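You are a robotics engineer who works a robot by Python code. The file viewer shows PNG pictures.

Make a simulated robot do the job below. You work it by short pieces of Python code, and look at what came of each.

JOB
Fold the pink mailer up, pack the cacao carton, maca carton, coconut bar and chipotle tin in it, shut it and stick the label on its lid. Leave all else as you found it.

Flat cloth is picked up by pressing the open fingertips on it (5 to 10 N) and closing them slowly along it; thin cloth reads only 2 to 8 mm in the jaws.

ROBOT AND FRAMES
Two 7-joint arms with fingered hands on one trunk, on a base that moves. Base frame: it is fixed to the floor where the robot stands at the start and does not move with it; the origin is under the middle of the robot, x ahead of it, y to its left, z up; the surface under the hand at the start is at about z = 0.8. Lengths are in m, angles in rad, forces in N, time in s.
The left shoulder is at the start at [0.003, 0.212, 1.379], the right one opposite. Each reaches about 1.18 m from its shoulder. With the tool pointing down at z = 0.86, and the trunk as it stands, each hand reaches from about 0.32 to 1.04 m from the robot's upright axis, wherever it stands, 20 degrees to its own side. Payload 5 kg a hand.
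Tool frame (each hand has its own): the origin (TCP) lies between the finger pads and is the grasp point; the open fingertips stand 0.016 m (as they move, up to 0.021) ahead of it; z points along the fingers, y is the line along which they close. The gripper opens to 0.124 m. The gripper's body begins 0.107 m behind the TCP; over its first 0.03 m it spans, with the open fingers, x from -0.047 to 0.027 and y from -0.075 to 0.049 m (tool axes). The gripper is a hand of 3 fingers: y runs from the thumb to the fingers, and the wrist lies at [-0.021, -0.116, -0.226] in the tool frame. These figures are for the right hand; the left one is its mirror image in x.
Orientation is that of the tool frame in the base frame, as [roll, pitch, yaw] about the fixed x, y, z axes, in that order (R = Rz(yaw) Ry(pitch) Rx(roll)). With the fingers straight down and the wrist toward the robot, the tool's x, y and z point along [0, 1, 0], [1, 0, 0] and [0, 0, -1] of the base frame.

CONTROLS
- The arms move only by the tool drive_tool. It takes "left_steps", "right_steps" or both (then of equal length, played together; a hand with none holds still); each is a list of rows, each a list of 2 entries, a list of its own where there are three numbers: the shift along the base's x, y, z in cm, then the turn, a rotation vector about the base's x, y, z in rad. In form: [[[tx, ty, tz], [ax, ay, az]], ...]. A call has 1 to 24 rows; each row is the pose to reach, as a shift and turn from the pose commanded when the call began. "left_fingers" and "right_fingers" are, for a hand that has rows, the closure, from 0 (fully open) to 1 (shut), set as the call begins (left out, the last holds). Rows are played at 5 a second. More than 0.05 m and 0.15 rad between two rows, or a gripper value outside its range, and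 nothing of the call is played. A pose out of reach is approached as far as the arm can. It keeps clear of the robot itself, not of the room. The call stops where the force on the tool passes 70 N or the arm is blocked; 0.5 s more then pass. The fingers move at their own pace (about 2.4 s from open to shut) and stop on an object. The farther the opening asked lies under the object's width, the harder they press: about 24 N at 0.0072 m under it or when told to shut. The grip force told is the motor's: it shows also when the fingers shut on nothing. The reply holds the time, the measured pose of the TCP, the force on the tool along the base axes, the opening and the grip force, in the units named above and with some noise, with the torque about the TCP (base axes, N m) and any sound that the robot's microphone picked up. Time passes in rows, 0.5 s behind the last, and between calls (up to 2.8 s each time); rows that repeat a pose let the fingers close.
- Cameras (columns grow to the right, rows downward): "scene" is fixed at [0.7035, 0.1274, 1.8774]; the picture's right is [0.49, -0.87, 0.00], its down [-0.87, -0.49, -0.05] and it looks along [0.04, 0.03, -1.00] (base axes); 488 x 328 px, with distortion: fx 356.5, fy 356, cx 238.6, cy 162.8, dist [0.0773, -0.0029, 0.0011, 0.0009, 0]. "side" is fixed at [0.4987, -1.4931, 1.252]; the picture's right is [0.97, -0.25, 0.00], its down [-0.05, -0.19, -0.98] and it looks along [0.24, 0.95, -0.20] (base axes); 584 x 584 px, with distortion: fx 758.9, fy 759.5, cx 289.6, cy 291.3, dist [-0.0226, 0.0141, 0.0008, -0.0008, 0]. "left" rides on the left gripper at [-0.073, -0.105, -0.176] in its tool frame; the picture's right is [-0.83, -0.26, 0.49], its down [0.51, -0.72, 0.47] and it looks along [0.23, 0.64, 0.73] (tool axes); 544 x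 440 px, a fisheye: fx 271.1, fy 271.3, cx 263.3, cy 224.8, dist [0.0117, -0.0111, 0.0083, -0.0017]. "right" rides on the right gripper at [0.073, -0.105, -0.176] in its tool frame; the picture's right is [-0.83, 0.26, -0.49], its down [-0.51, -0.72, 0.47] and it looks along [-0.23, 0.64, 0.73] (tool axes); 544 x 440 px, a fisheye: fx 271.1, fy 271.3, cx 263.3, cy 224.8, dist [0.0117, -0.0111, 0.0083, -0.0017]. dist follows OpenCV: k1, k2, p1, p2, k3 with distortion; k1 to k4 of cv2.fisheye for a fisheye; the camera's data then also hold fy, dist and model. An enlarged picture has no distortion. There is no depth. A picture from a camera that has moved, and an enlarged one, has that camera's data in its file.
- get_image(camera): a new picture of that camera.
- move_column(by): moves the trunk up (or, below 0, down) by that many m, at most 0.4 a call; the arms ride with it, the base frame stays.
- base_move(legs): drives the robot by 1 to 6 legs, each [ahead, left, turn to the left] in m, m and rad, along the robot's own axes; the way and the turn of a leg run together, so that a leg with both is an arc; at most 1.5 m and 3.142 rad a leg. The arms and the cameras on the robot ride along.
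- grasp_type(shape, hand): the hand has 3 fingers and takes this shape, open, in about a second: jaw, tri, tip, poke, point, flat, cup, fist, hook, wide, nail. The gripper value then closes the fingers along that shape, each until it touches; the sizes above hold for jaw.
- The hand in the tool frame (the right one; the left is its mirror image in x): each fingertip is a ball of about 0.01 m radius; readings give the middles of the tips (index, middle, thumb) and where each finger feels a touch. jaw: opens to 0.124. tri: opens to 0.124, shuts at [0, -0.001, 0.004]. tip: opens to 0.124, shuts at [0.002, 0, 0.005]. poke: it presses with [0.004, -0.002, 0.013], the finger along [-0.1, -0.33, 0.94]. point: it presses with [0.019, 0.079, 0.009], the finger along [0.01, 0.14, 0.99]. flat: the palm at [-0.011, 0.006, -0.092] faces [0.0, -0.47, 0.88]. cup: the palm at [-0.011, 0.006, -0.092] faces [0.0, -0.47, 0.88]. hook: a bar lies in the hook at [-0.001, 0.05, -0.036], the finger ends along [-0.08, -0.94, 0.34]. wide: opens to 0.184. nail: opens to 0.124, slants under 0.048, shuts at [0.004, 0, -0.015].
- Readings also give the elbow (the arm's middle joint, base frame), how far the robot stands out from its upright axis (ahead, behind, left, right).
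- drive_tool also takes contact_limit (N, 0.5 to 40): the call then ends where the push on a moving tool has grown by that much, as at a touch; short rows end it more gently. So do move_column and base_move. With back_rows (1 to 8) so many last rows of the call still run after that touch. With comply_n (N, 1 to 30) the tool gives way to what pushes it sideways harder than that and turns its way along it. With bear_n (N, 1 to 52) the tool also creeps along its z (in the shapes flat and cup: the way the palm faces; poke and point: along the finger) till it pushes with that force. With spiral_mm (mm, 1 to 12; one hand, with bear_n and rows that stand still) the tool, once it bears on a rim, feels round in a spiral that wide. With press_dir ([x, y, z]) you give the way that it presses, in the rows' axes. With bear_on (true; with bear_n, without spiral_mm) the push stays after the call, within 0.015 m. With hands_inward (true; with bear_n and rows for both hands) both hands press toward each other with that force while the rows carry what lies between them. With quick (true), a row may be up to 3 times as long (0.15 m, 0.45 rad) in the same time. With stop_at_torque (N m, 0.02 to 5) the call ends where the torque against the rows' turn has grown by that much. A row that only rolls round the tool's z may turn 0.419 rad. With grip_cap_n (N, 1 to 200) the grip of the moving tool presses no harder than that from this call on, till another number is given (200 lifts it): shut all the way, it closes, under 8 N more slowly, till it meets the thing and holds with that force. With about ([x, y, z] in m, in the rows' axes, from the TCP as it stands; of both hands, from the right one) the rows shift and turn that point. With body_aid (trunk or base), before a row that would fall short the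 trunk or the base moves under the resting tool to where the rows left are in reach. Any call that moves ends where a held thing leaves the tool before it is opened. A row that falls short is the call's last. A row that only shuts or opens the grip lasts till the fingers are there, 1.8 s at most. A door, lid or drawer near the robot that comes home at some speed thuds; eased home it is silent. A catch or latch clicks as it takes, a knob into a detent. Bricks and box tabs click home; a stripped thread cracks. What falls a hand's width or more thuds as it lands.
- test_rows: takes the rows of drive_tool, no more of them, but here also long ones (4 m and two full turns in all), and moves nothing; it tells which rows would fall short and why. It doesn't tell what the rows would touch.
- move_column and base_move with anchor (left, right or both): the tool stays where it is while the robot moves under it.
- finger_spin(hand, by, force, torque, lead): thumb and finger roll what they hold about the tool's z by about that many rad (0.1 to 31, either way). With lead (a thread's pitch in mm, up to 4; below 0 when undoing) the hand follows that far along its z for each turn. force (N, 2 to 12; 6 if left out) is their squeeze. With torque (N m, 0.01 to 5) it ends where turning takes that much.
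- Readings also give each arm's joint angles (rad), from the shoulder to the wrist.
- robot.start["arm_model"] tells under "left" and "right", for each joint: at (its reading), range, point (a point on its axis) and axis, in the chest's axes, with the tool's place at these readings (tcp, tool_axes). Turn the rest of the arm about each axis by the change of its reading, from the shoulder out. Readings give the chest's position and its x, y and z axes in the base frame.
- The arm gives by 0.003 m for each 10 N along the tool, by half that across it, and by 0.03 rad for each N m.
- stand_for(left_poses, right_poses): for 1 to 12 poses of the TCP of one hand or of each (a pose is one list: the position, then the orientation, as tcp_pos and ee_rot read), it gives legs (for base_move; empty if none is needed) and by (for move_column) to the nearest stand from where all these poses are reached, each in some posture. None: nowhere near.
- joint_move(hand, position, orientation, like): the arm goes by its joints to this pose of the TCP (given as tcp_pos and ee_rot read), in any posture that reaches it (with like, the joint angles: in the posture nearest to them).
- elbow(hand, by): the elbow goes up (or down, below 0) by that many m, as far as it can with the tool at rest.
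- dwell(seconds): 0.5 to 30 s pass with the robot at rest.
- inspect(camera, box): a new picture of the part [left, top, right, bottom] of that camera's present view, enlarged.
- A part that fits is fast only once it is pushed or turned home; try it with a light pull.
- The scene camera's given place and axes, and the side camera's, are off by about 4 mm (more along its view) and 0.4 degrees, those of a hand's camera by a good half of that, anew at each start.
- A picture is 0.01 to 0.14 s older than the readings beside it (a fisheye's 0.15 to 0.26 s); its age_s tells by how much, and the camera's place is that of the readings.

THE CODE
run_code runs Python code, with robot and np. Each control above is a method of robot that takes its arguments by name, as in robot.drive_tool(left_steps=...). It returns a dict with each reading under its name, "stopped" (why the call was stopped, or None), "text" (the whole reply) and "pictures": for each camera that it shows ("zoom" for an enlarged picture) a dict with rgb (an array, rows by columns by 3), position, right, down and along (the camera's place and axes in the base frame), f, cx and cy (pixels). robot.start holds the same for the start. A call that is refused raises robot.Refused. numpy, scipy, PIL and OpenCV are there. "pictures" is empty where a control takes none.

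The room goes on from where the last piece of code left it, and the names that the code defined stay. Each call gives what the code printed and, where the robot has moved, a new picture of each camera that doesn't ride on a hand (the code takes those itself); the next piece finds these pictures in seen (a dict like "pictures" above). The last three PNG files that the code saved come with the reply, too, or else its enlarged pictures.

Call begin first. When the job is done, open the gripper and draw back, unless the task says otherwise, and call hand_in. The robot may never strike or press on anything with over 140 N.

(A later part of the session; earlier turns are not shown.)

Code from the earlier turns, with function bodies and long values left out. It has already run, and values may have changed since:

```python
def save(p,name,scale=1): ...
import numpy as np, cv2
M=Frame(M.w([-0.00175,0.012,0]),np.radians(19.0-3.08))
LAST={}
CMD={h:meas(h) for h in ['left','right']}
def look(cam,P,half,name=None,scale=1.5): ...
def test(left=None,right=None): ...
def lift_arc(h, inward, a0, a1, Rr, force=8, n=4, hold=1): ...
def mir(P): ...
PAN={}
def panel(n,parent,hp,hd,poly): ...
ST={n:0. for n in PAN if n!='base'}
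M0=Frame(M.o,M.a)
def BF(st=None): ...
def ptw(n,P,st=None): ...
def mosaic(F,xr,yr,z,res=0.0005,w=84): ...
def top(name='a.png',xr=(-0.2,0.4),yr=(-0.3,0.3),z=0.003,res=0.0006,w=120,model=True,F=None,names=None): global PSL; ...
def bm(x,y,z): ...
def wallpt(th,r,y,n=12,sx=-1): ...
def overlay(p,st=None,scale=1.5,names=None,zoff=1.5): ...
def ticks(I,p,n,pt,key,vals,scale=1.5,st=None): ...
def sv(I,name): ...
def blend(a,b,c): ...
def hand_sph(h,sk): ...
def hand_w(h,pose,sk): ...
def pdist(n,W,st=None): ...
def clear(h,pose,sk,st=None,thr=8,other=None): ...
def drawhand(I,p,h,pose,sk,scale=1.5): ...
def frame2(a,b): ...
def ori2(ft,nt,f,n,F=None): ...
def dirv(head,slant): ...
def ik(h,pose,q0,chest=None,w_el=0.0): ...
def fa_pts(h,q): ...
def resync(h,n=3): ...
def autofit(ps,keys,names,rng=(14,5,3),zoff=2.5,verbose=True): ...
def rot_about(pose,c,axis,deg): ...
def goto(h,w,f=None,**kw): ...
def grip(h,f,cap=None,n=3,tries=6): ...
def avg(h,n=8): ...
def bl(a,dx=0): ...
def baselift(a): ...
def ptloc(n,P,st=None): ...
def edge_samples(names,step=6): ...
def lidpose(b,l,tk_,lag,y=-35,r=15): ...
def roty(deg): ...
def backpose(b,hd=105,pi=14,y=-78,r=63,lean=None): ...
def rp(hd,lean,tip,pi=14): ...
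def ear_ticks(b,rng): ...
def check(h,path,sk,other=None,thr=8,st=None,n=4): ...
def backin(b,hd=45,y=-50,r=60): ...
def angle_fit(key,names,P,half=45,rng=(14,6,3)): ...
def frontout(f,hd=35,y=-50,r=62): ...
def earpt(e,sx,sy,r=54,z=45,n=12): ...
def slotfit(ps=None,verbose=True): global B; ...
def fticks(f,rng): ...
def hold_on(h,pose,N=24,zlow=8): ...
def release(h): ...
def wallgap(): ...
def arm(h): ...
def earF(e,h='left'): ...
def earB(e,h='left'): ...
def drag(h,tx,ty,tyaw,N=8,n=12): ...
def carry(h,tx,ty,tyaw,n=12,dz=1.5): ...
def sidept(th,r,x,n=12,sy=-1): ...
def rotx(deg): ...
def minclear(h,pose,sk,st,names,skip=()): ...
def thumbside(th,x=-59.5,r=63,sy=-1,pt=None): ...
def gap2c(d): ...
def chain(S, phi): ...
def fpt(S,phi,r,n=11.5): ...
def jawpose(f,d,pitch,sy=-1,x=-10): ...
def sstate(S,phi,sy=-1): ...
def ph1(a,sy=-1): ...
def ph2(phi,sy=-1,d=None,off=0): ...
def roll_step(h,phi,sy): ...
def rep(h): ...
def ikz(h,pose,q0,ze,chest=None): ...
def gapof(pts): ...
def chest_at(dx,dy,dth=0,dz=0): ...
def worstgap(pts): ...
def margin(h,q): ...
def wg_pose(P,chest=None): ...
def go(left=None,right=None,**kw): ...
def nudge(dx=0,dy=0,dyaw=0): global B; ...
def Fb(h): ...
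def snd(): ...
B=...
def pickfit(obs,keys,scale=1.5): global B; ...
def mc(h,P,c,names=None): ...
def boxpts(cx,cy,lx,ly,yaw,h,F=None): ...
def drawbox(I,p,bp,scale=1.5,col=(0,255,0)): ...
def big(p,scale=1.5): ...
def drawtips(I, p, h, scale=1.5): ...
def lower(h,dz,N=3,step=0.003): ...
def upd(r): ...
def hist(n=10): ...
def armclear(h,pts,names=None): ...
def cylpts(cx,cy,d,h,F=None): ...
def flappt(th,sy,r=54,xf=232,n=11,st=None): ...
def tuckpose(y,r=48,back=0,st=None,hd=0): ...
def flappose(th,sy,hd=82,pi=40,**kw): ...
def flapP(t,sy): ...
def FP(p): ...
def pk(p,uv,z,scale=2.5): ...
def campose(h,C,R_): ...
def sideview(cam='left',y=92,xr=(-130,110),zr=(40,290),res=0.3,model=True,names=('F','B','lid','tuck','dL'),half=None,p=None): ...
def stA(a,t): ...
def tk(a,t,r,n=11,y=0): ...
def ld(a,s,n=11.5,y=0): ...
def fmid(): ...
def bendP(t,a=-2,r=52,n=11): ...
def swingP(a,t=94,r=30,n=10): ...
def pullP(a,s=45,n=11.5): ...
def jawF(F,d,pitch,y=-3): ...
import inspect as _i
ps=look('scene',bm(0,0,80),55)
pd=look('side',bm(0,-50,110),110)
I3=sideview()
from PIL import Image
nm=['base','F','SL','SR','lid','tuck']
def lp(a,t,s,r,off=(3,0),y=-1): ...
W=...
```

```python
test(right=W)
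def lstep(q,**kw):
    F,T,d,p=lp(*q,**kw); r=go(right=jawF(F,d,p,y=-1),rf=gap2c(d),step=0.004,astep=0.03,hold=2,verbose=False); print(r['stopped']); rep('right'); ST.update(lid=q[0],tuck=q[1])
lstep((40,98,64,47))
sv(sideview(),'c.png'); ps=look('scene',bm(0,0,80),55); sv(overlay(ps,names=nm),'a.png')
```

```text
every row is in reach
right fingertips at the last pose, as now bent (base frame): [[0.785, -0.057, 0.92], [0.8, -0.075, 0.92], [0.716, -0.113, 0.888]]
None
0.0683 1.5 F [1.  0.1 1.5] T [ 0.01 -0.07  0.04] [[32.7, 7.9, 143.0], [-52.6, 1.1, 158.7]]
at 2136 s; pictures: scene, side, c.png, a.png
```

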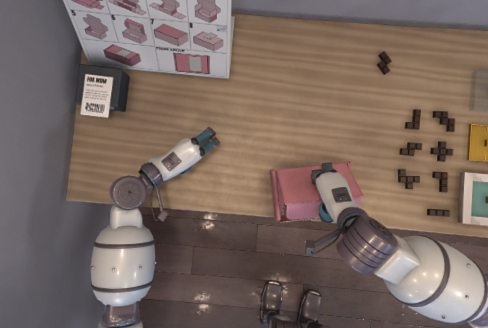

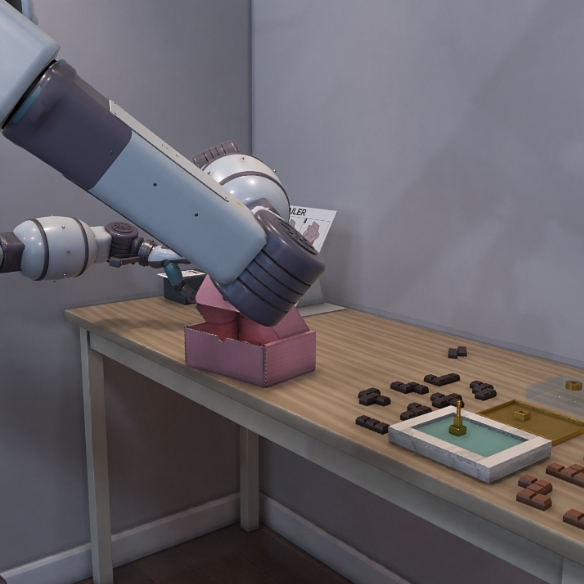

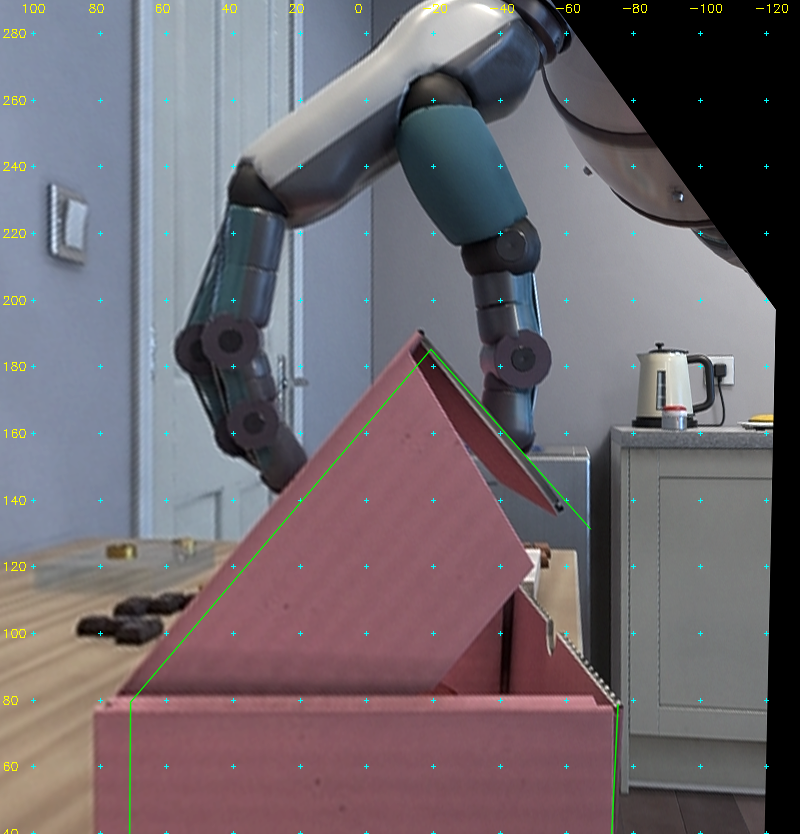

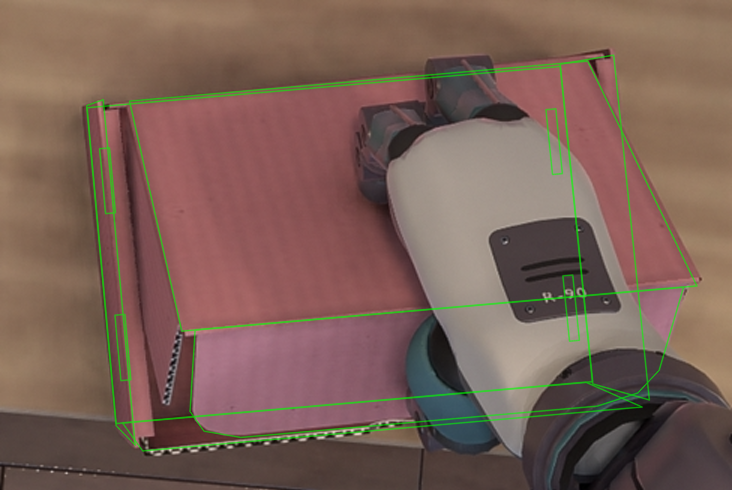

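```python
lstep((46,100,62,44)); lstep((52,103,60,42))
sv(sideview(zr=(40,220)),'c.png'); ps=look('scene',bm(0,0,80),55); sv(overlay(ps,names=nm),'a.png'); pd=look('side',bm(0,-50,90),100); sv(big(pd),'b.png')
```

```text
None
0.0652 0.7 F [ 0.8 -0.5  2.4] T [-0.03 -0.06 -0.01] [[24.8, 7.8, 140.3], [-61.2, -0.6, 147.4]]
None
0.0627 3.2 F [0.7 0.2 2.5] T [ 0.   -0.06 -0.01] [[16.8, 8.6, 136.9], [-65.8, -0.8, 133.0]]
at 2139 s; pictures: scene, side, c.png, a.png, b.png
```

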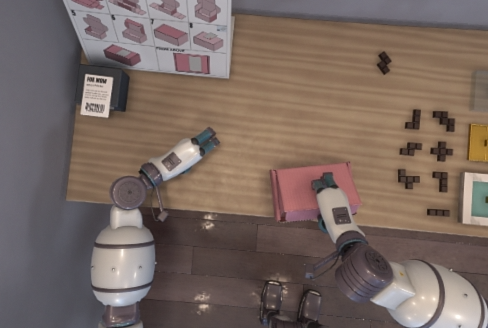

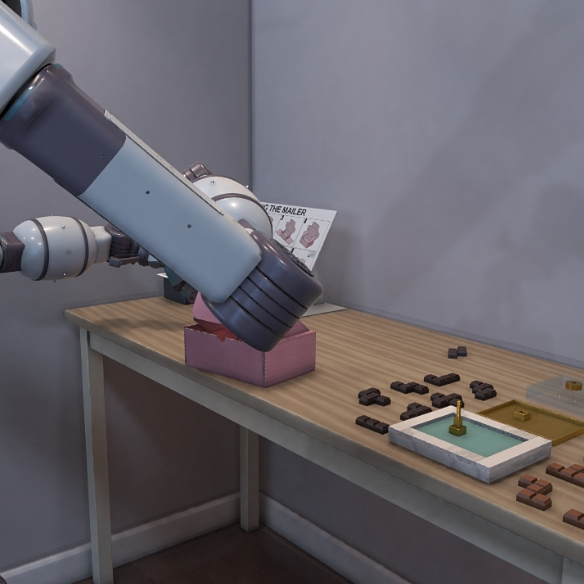

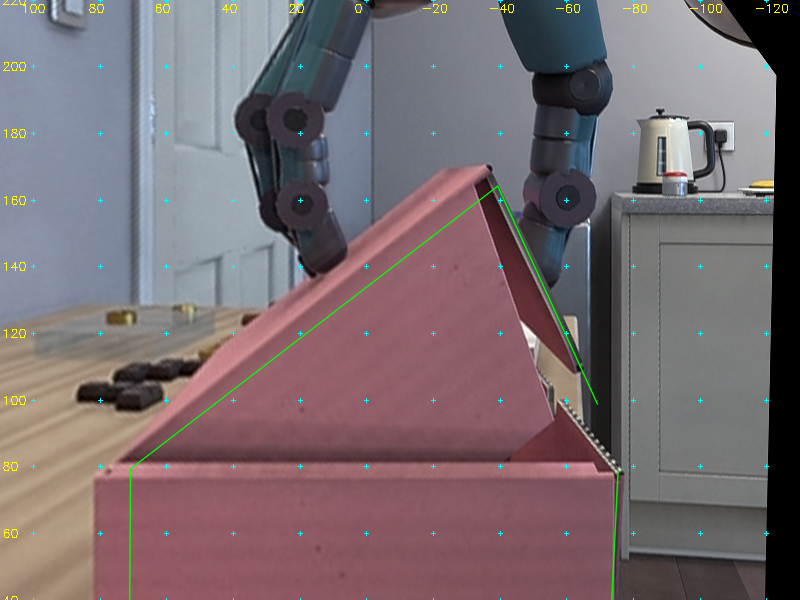

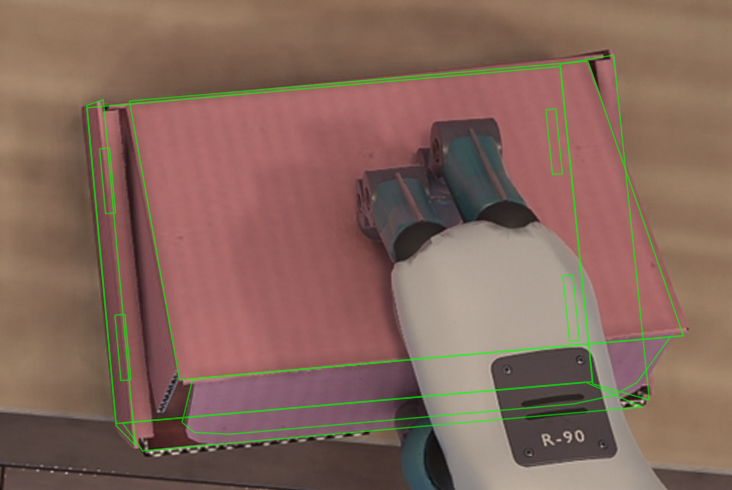

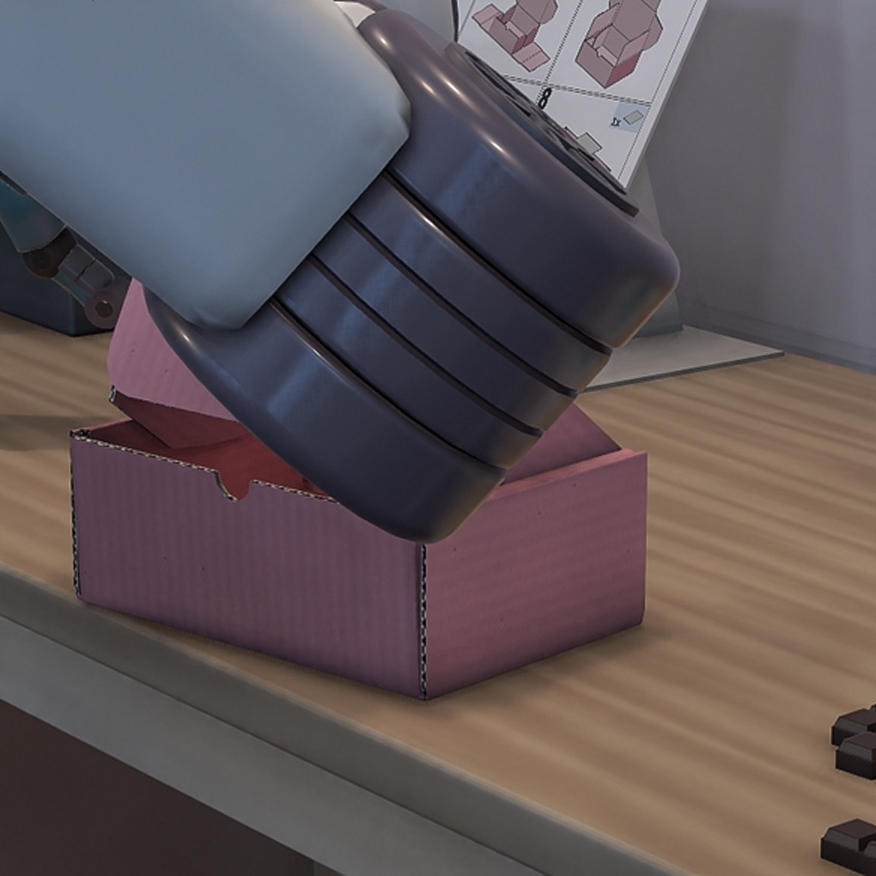

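```python
lstep((57,104.5,60,42)); lstep((62,104.5,60,42))
sv(sideview(zr=(40,220)),'c.png'); ps=look('scene',bm(0,0,80),55); sv(big(ps),'a.png'); pr=look('right',bm(-70,0,80),170); sv(big(pr),'b.png')
```

```text
None
0.0609 0.2 F [-0.5  0.1  2.6] T [-0.05 -0.07  0.  ] [[13.3, 8.9, 131.8], [-67.6, -0.7, 119.4]]
None
0.0615 1.9 F [-0.4  0.2  5.1] T [-0.04 -0.08  0.  ] [[8.4, 9.6, 127.0], [-72.1, -0.2, 108.4]]
at 2142 s; pictures: scene, side, c.png, a.png, b.png
```

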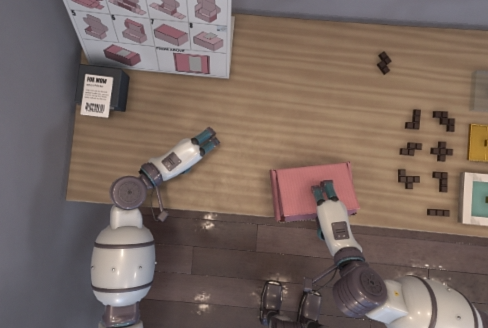

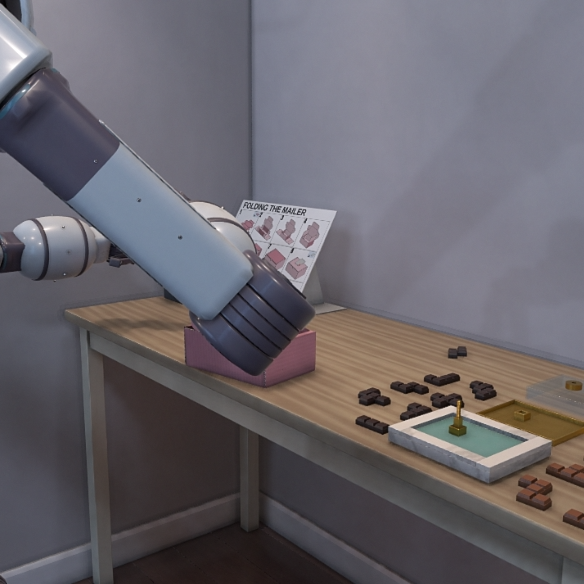

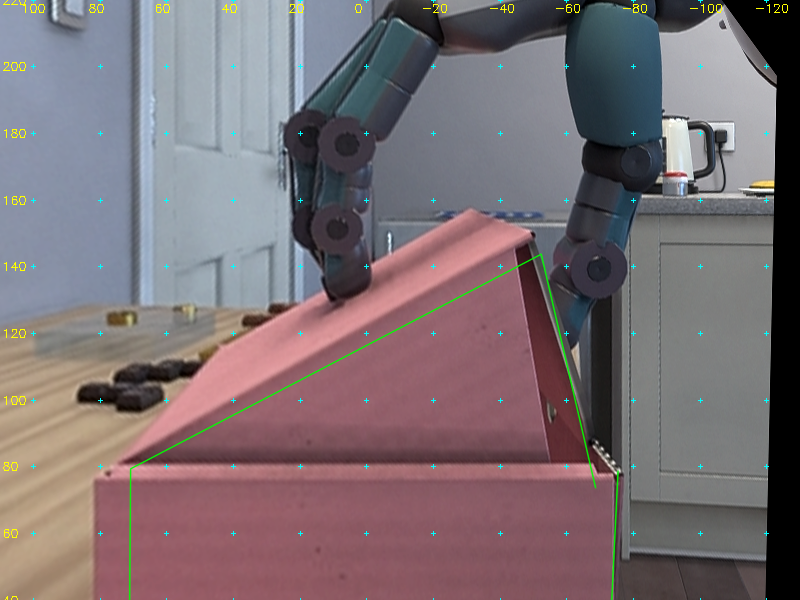

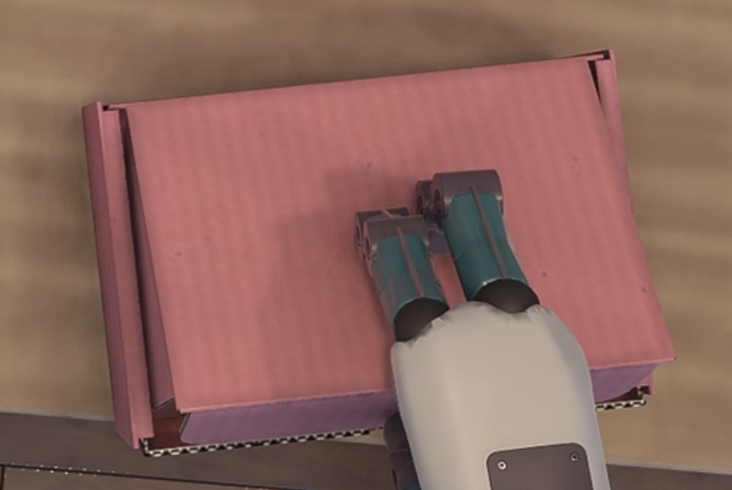

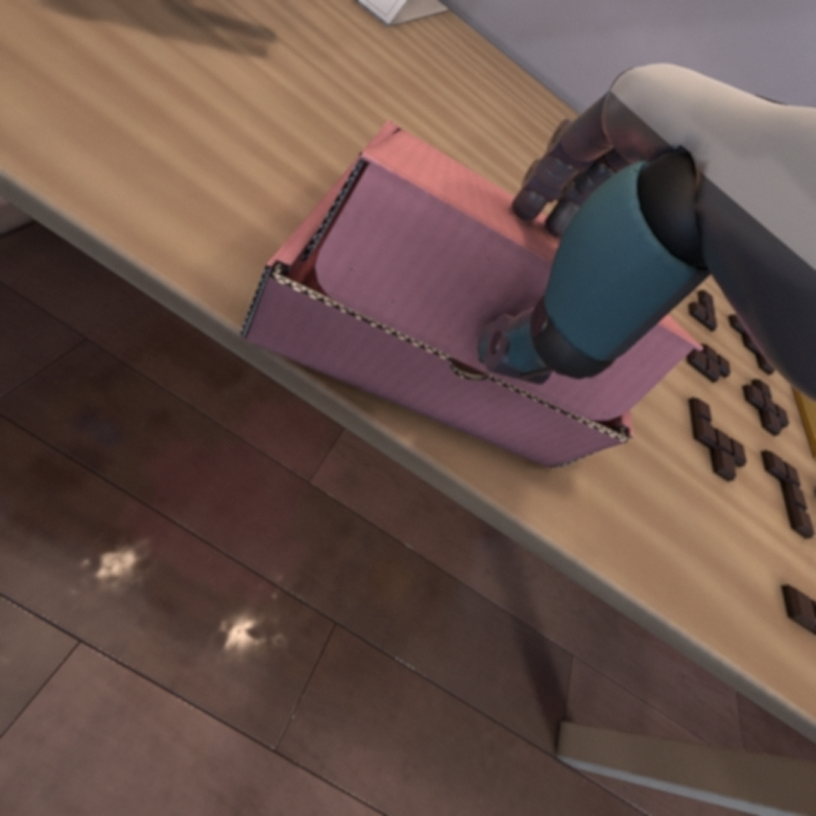

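```python
lstep((65,104.5,60,42))
if B.lv(LAST['right_mean force'] if 'right_mean force' in LAST else LAST['right_wrist_force'])[2]<9: lstep((69,104,60,41))
sv(sideview(zr=(40,220)),'c.png'); ps=look('scene',bm(0,0,80),55); sv(big(ps),'a.png'); pr=look('right',bm(-70,0,80),130); sv(big(pr),'b.png')
```

```text
None
0.0609 0.8 F [-0.7 -0.4  3.1] T [ 0.01 -0.04 -0.04] [[5.5, 9.9, 123.1], [-72.3, 0.1, 100.3]]
None
0.0614 2.7 F [-1.2 -0.4  2.6] T [-0.02 -0.05  0.02] [[2.7, 10.2, 116.4], [-75.0, 0.5, 89.7]]
at 2144 s; pictures: scene, side, c.png, a.png, b.png
```

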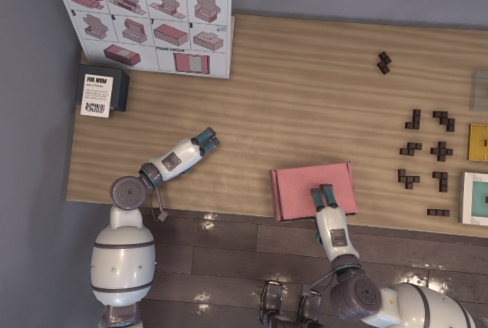

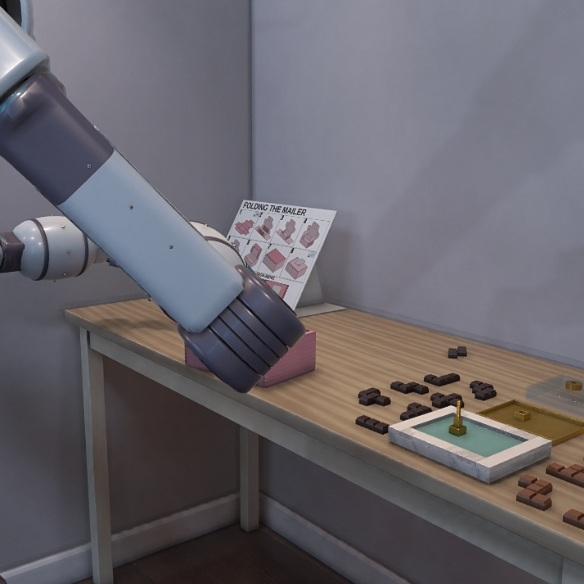

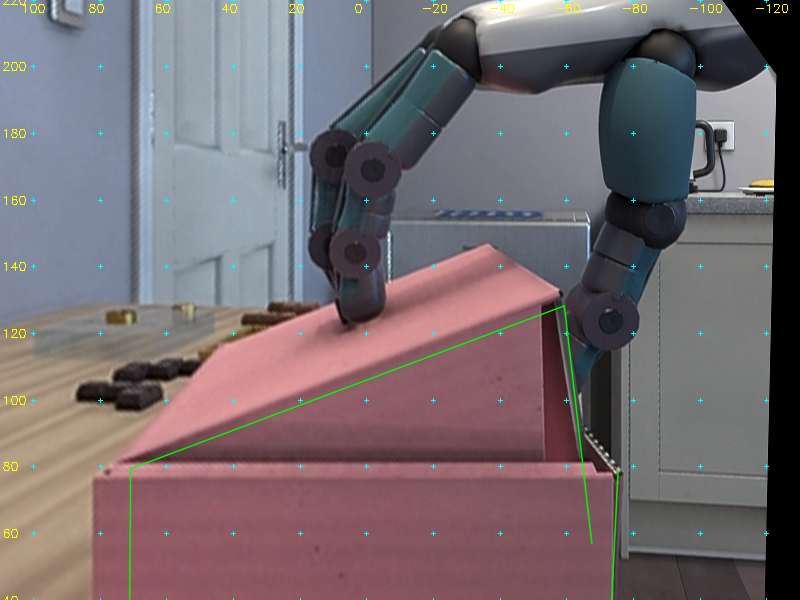

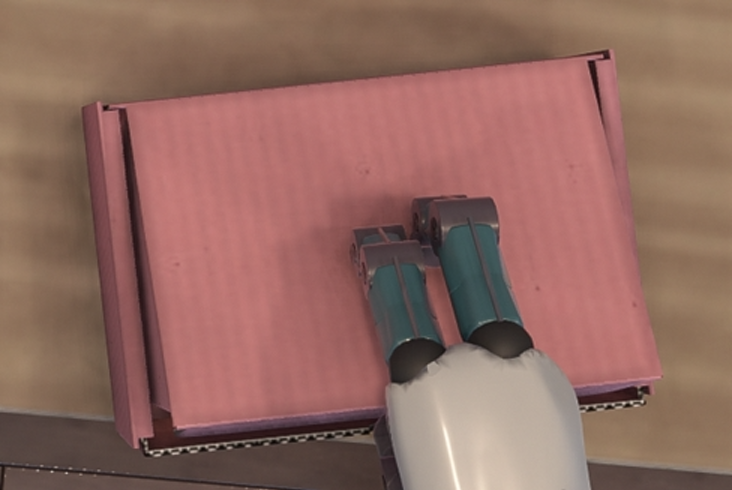

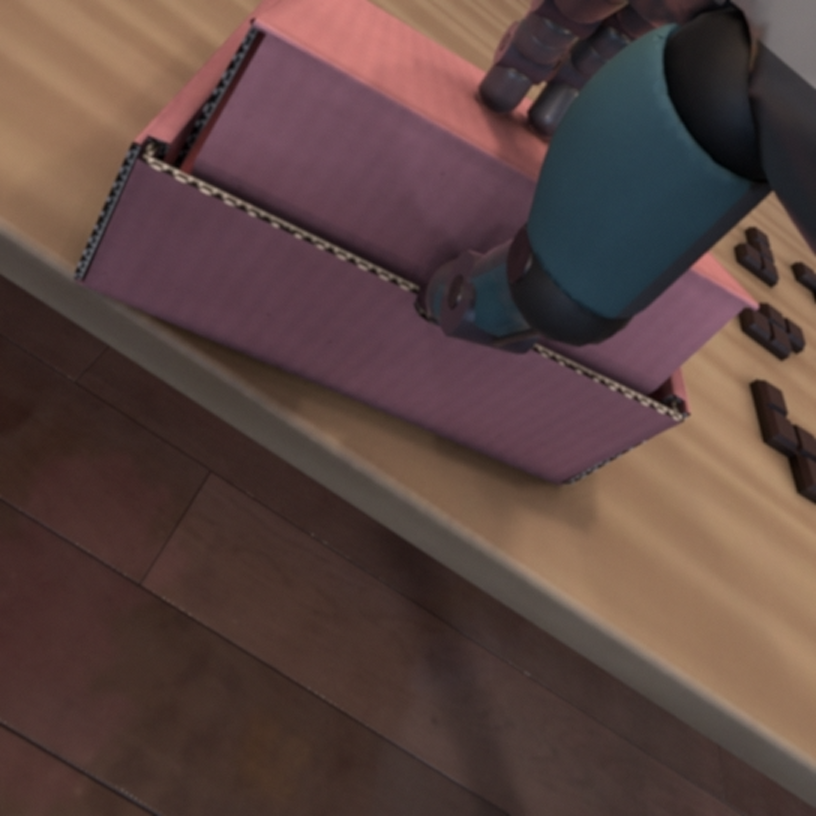

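```python
F,T,d,p=lp(69,104,60,41); print(F,d,p)
for dF,dd,pp in (((0,-1),88,18),((-1,-2),94,15),((-1.5,-3),100,12)):
    r=go(right=jawF(F+dF,dd,pp,y=-1),rf=gap2c(dd),step=0.006,astep=0.07,hold=2,verbose=False); print(r['stopped']); rep('right')
sv(sideview(zr=(40,220)),'c.png'); ps=look('scene',bm(0,0,80),55); sv(big(ps),'a.png'); pr=look('right',bm(-70,0,80),130); sv(big(pr),'b.png')
```

```text
[  4.1373 118.0785] 80.91530433836368 20.33679749197107
None
0.0668 0.2 F [ 0.3 -0.1  2.3] T [-0.01 -0.07 -0.01] [[3.0, 8.8, 115.2], [-81.3, -0.0, 88.4]]
None
0.0758 0.1 F [-0.1 -0.   2. ] T [-0.03 -0.1   0.  ] [[3.4, 9.3, 115.7], [-89.0, 0.6, 91.7]]
None
0.0815 0.1 F [0.7 0.  1.9] T [-0.   -0.07  0.02] [[2.3, 9.4, 115.1], [-95.7, -0.2, 93.8]]
at 2148 s; pictures: scene, side, c.png, a.png, b.png
```

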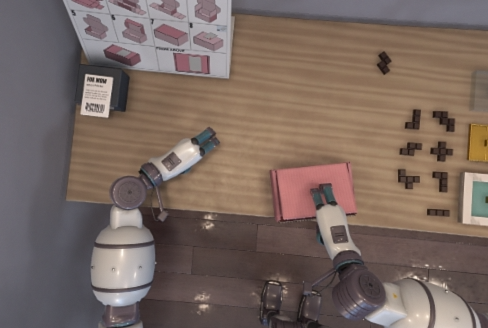

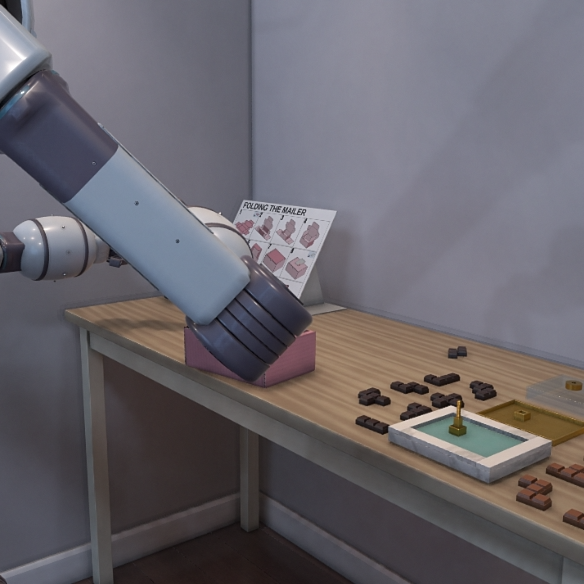

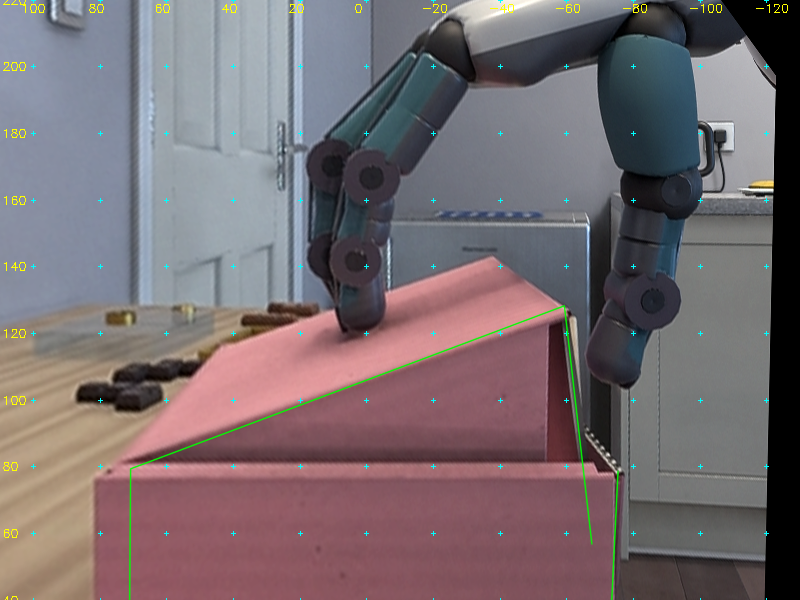

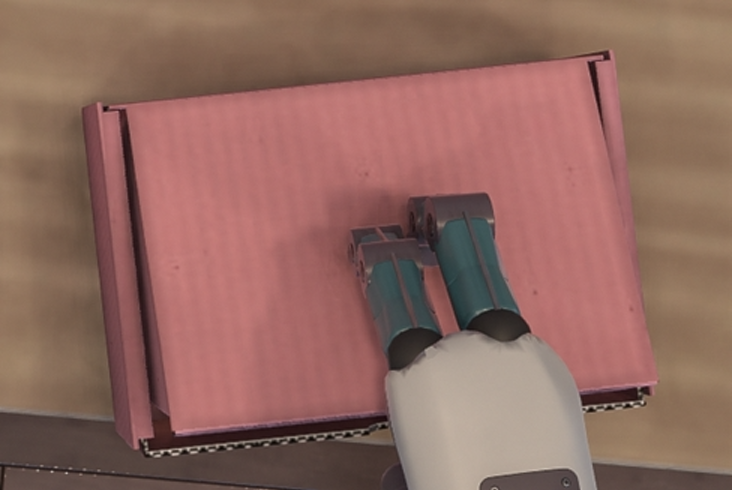

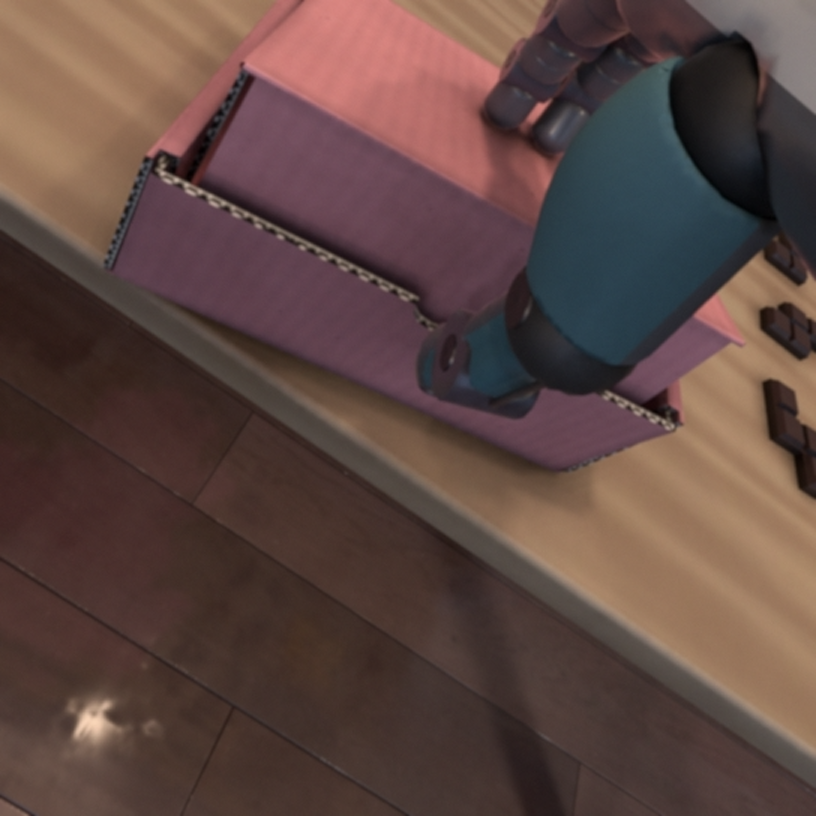

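```python
def Fz(): return B.lv(LAST['right_mean force'] if 'right_mean force' in LAST else LAST['right_wrist_force'])[2]
for a in (76,80,84,87,89):
    F=(B.l(ld(a,62,12.5))*1000)[[0,2]]+(3,0)
    r=go(right=jawF(F,100,12,y=-1),step=0.003,hold=3,verbose=False); print(a,F.round(1),r['stopped'],end=' '); rep('right'); ST['lid']=a
    if Fz()>8: break
ST['tuck']=90
sv(sideview(zr=(40,220)),'c.png'); ps=look('scene',bm(0,0,80),55); sv(big(ps),'a.png'); pr=look('right',bm(-70,0,80),130); sv(big(pr),'b.png')
```

```text
76 [  2.3 110.3] None 0.0806 0.0 F [ 0.2 -0.5  3.2] T [-0.06 -0.16 -0.1 ] [[1.5, 9.0, 109.8], [-96.4, -0.4, 87.9]]
80 [  0.3 105.2] None 0.0809 0.0 F [ 0.7 -0.5  2.8] T [-0.05 -0.18 -0.03] [[-0.9, 7.8, 105.4], [-98.8, -1.5, 83.6]]
84 [ -1.3 100. ] None 0.0811 0.1 F [ 0.5 -0.5  2. ] T [-0.08 -0.12 -0.02] [[-1.3, 8.8, 98.9], [-99.2, -0.5, 77.2]]
87 [-2.3 96. ] None 0.081 0.1 F [0.5 0.3 2.1] T [-0.02 -0.1   0.05] [[-3.1, 9.0, 95.8], [-101.0, -0.4, 74.1]]
89 [-2.8 93.3] None 0.0808 0.0 F [0.  0.1 1. ] T [-0.01 -0.01  0.01] [[-4.3, 8.5, 93.2], [-102.3, -0.9, 71.6]]
at 2153 s; pictures: scene, side, c.png, a.png, b.png
```

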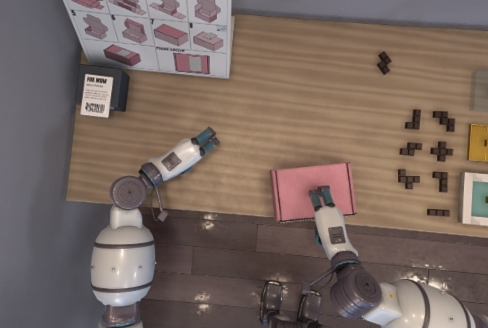

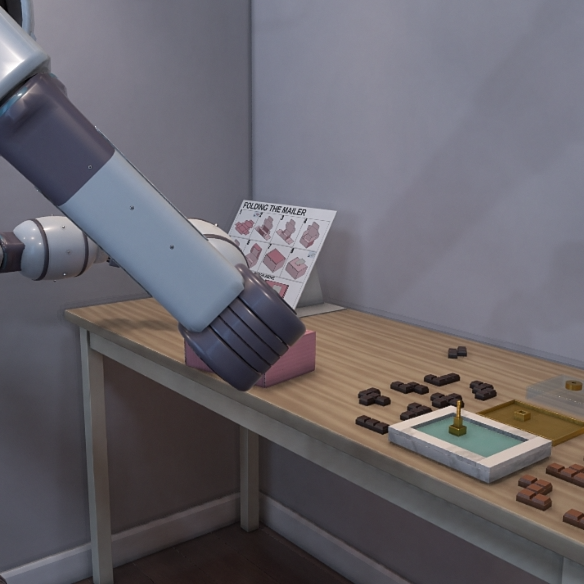

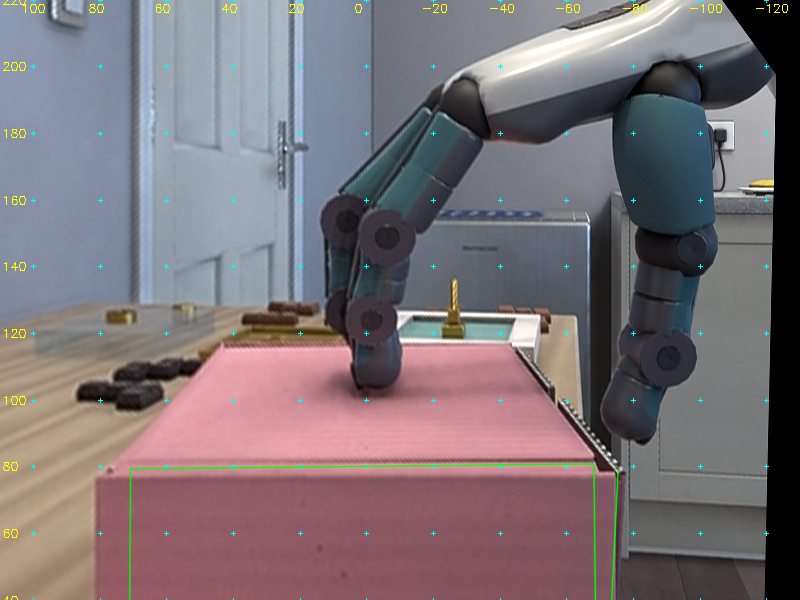

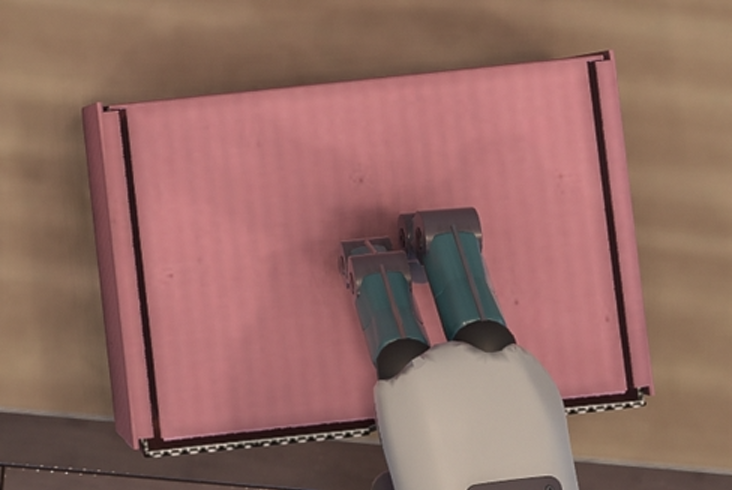

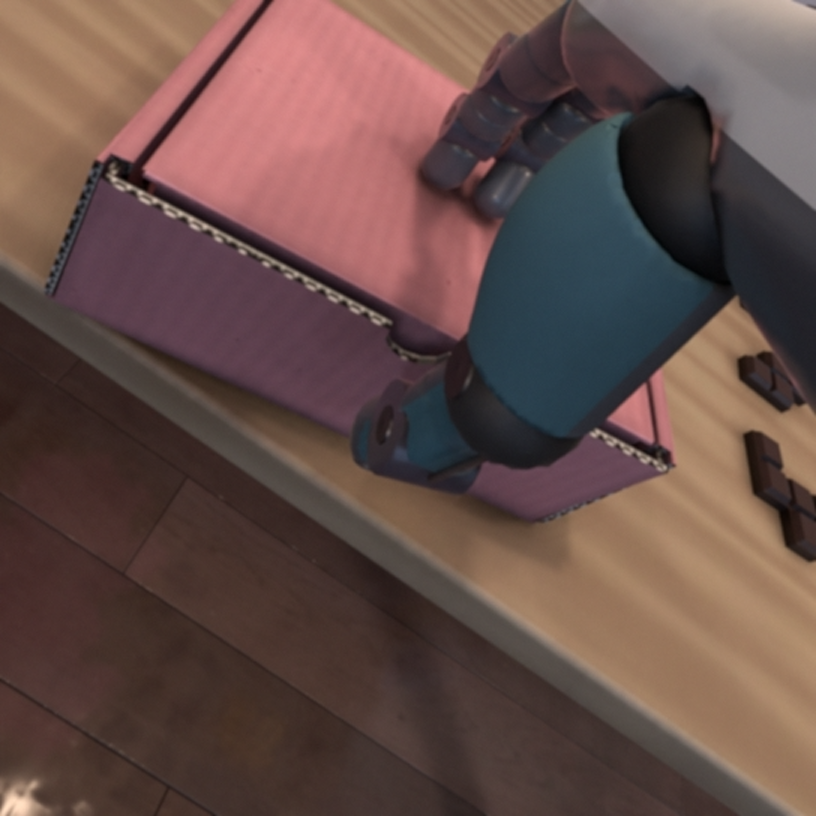

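```python
for z in (92,91):
    r=go(right=jawF((-3,z),100,12,y=-1),step=0.002,hold=3,verbose=False); print(z,r['stopped'],end=' '); rep('right')
    if Fz()>4: break
upd(robot.dwell(seconds=12)); rep('right')
I1=sideview(zr=(40,140),model=False)
r=go(right=jawF((-3,104),100,12,y=-1),step=0.003,hold=3,verbose=False); rep('right'); upd(robot.dwell(seconds=4))
I2=sideview(zr=(40,140),model=False)
sv(np.vstack([I1,I2]),'c.png'); ps=look('scene',bm(0,0,80),55); sv(big(ps),'a.png'); pr=look('right',bm(-70,0,80),130); sv(big(pr),'b.png')
```

```text
92 None 0.0813 0.1 F [ 0.3 -0.1  2. ] T [-0.02 -0.1   0.  ] [[-4.5, 8.6, 92.3], [-102.4, -0.8, 70.6]]
91 None 0.0812 0.2 F [ 0.5 -0.1  1.7] T [-0.01 -0.08 -0.01] [[-6.1, 10.2, 91.7], [-104.0, 0.8, 70.1]]
0.0808 0.1 F [-0.1 -0.1  0.9] T [-0.03 -0.01 -0.02] [[-6.1, 10.2, 91.7], [-104.0, 0.8, 70.1]]
0.0813 0.1 F [-0.4  0.1  0.2] T [0.   0.04 0.01] [[-3.9, 9.5, 103.3], [-101.8, 0.1, 81.9]]
at 2173 s; pictures: scene, side, c.png, a.png, b.png
```

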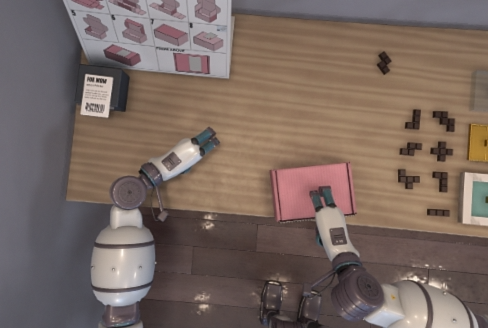

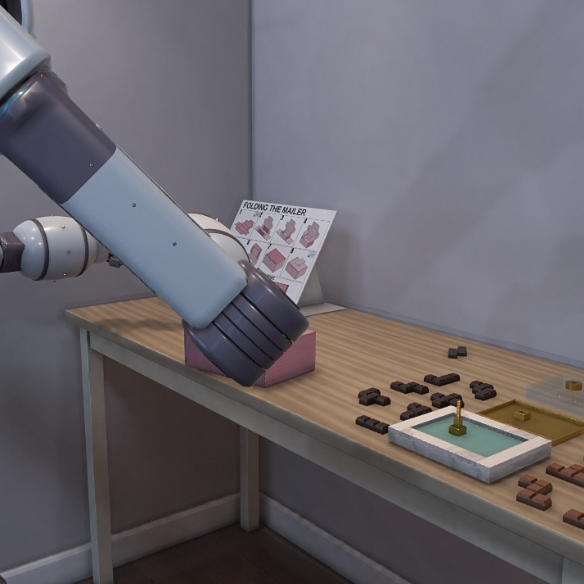

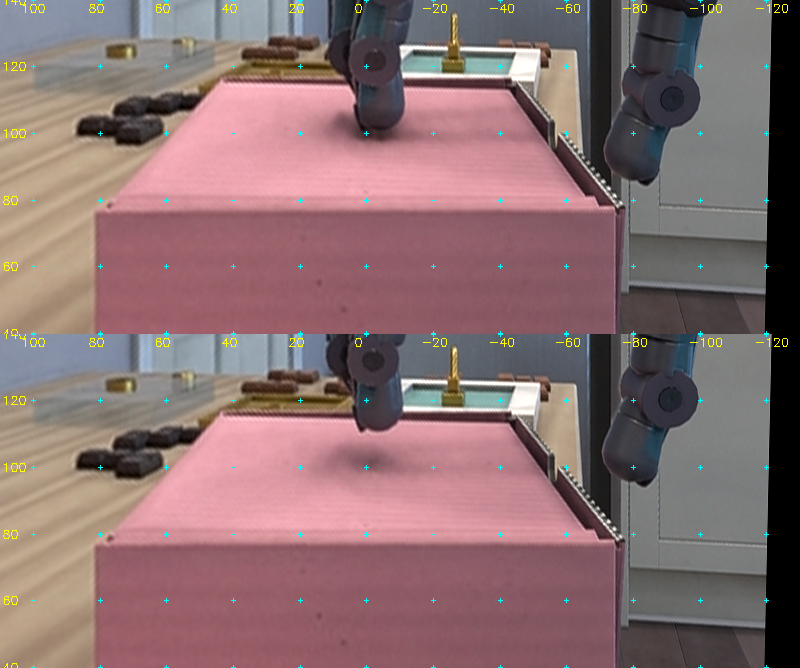

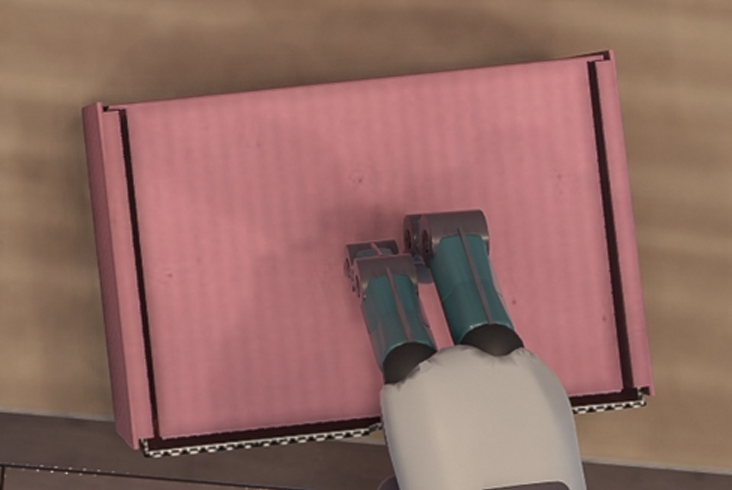

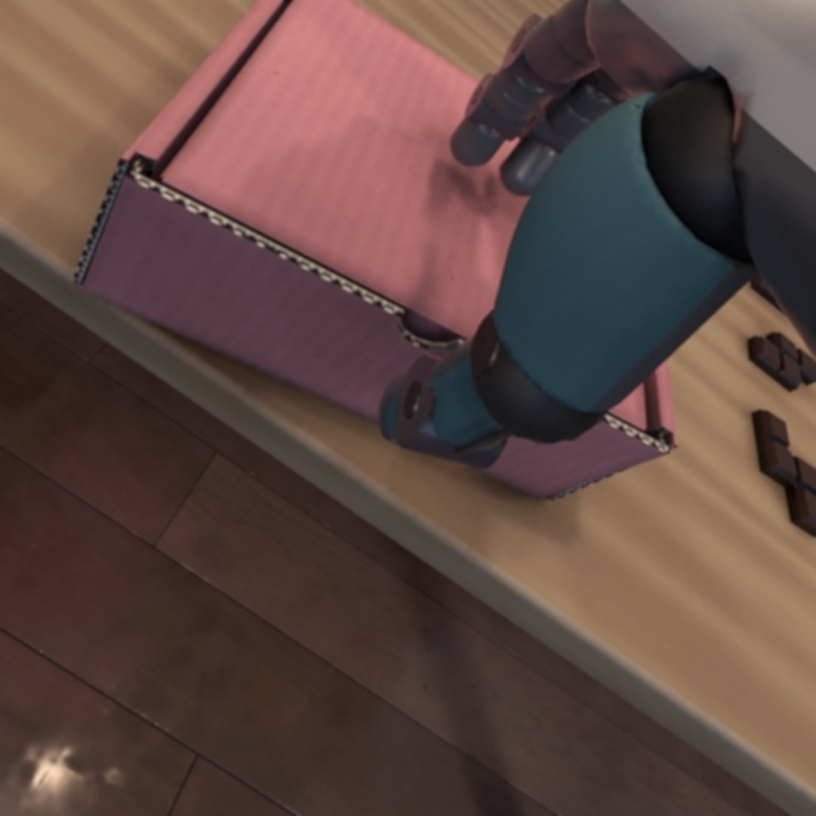

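```python
ST.update(lid=90.5,tuck=87)
r=go(right=[jawF((-6,110),100,12,y=8),jawF((-14,107),100,28,y=8)],step=0.006,astep=0.06,hold=2,verbose=False); rep('right')
for x in (0,10,25,45,65):
    r=go(right=jawF((x,107),100,28,y=8),step=0.004,hold=2,verbose=False); print(x,r['stopped'],end=' '); rep('right')
    if r['stopped'] or abs(B.lv(LAST['right_wrist_force'])[0])>9: break
ps=look('scene',bm(30,0,80),60); sv(big(ps),'a.png'); pr=look('right',bm(-20,0,80),130); sv(big(pr),'b.png')
```

```text
0.0813 0.0 F [-0.1  0.1 -0. ] T [ 0.02 -0.03  0.02] [[-15.4, 18.3, 104.9], [-103.7, 9.2, 57.3]]
0 None 0.0813 0.0 F [ 0.1 -0.2 -0.1] T [-0.    0.01 -0.02] [[-1.0, 18.4, 104.9], [-89.2, 9.1, 57.2]]
10 None 0.0818 0.1 F [-0.8 -0.3 -0.4] T [ 0.04 -0.   -0.02] [[8.2, 16.6, 106.2], [-81.2, 8.0, 59.7]]
25 None 0.0811 0.0 F [-1.2 -0.6  0.5] T [0.02 0.01 0.01] [[23.7, 18.1, 106.3], [-65.0, 9.7, 59.7]]
45 None 0.078 0.0 F [-0.8  0.  -0.2] T [-0.02  0.05  0.  ] [[43.0, 17.6, 106.1], [-46.3, 9.8, 60.5]]
65 None 0.0808 0.0 F [-0.6  0.3  0.1] T [0.02 0.02 0.  ] [[64.0, 17.1, 106.5], [-25.0, 8.7, 59.7]]
at 2183 s; pictures: scene, side, a.png, b.png
```

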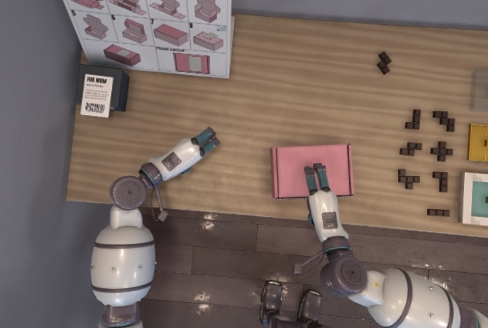

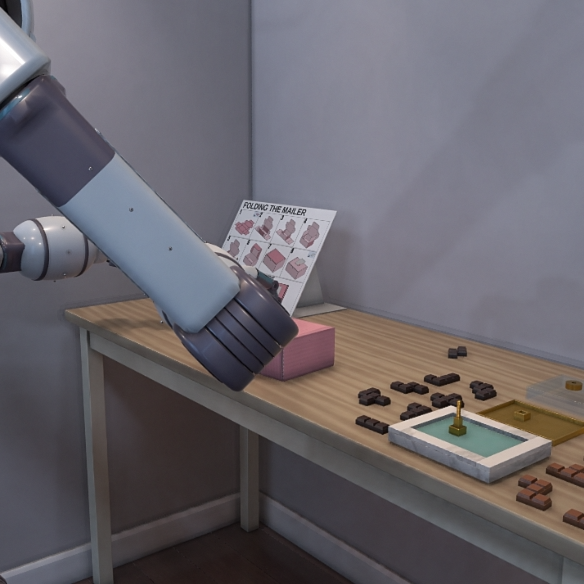

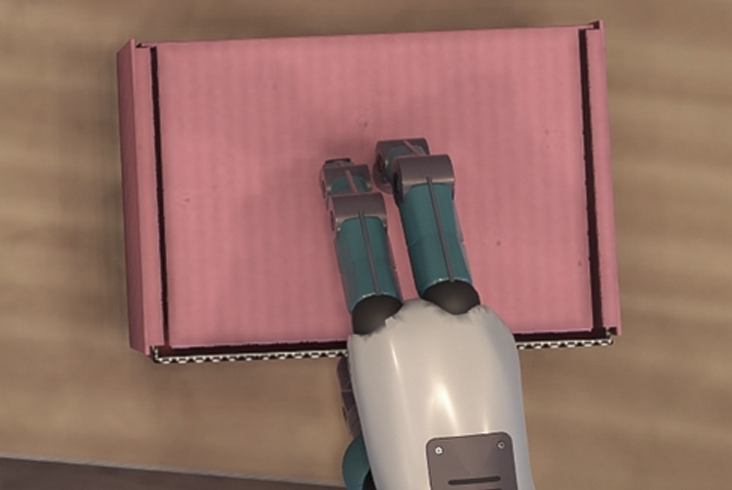

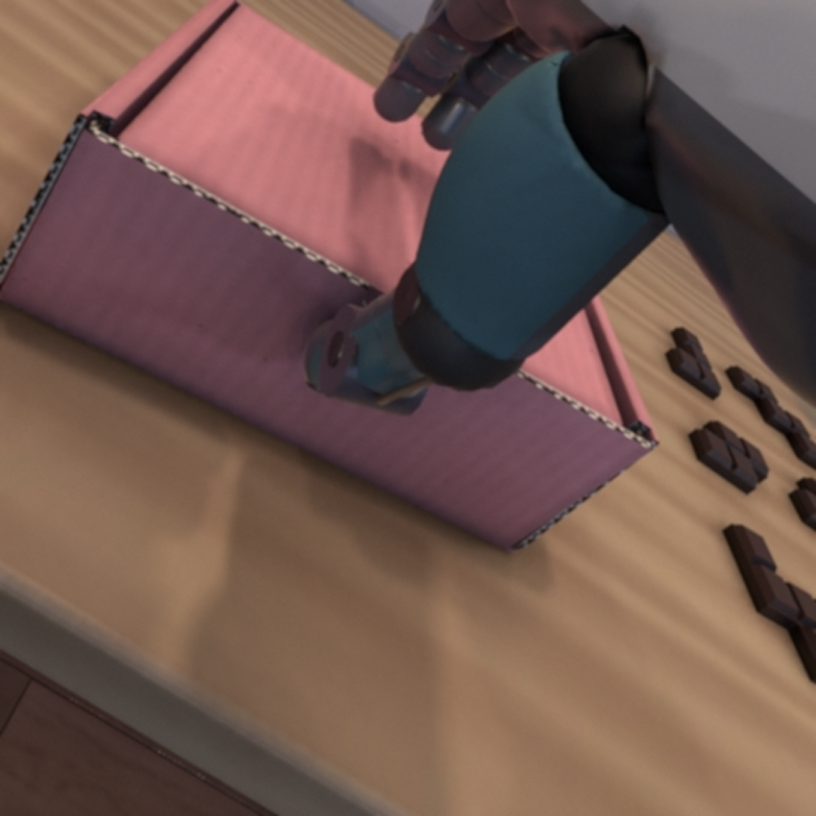

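```python
r=go(right=[jawF((40,110),100,28,y=8),jawF((20,190),100,20,y=0),jawF((-20,220),100,20,y=-200)],step=0.02,verbose=False); print(r['stopped'])
nudge(58,-2,-2.7)
ps=look('scene',bm(0,0,80),60); pd=look('side',bm(0,-50,50),100)
sv(overlay(ps,names=nm),'a.png'); sv(overlay(pd,names=nm),'b.png')
pl=robot.inspect(camera='scene',box=[60,20,240,140])['pictures']['zoom']; sv(big(pl,2),'c.png')
print(M.a,M0.a,M.l(CMD['left'][0]),M.l(CMD['right'][0]))
```

```text
None
0.27785641691749724 0.27785641691749724 [-0.0343  0.2531  0.0811] [-0.0968 -0.2773  0.2073]
at 2187 s; pictures: scene, side, a.png, b.png, c.png
```

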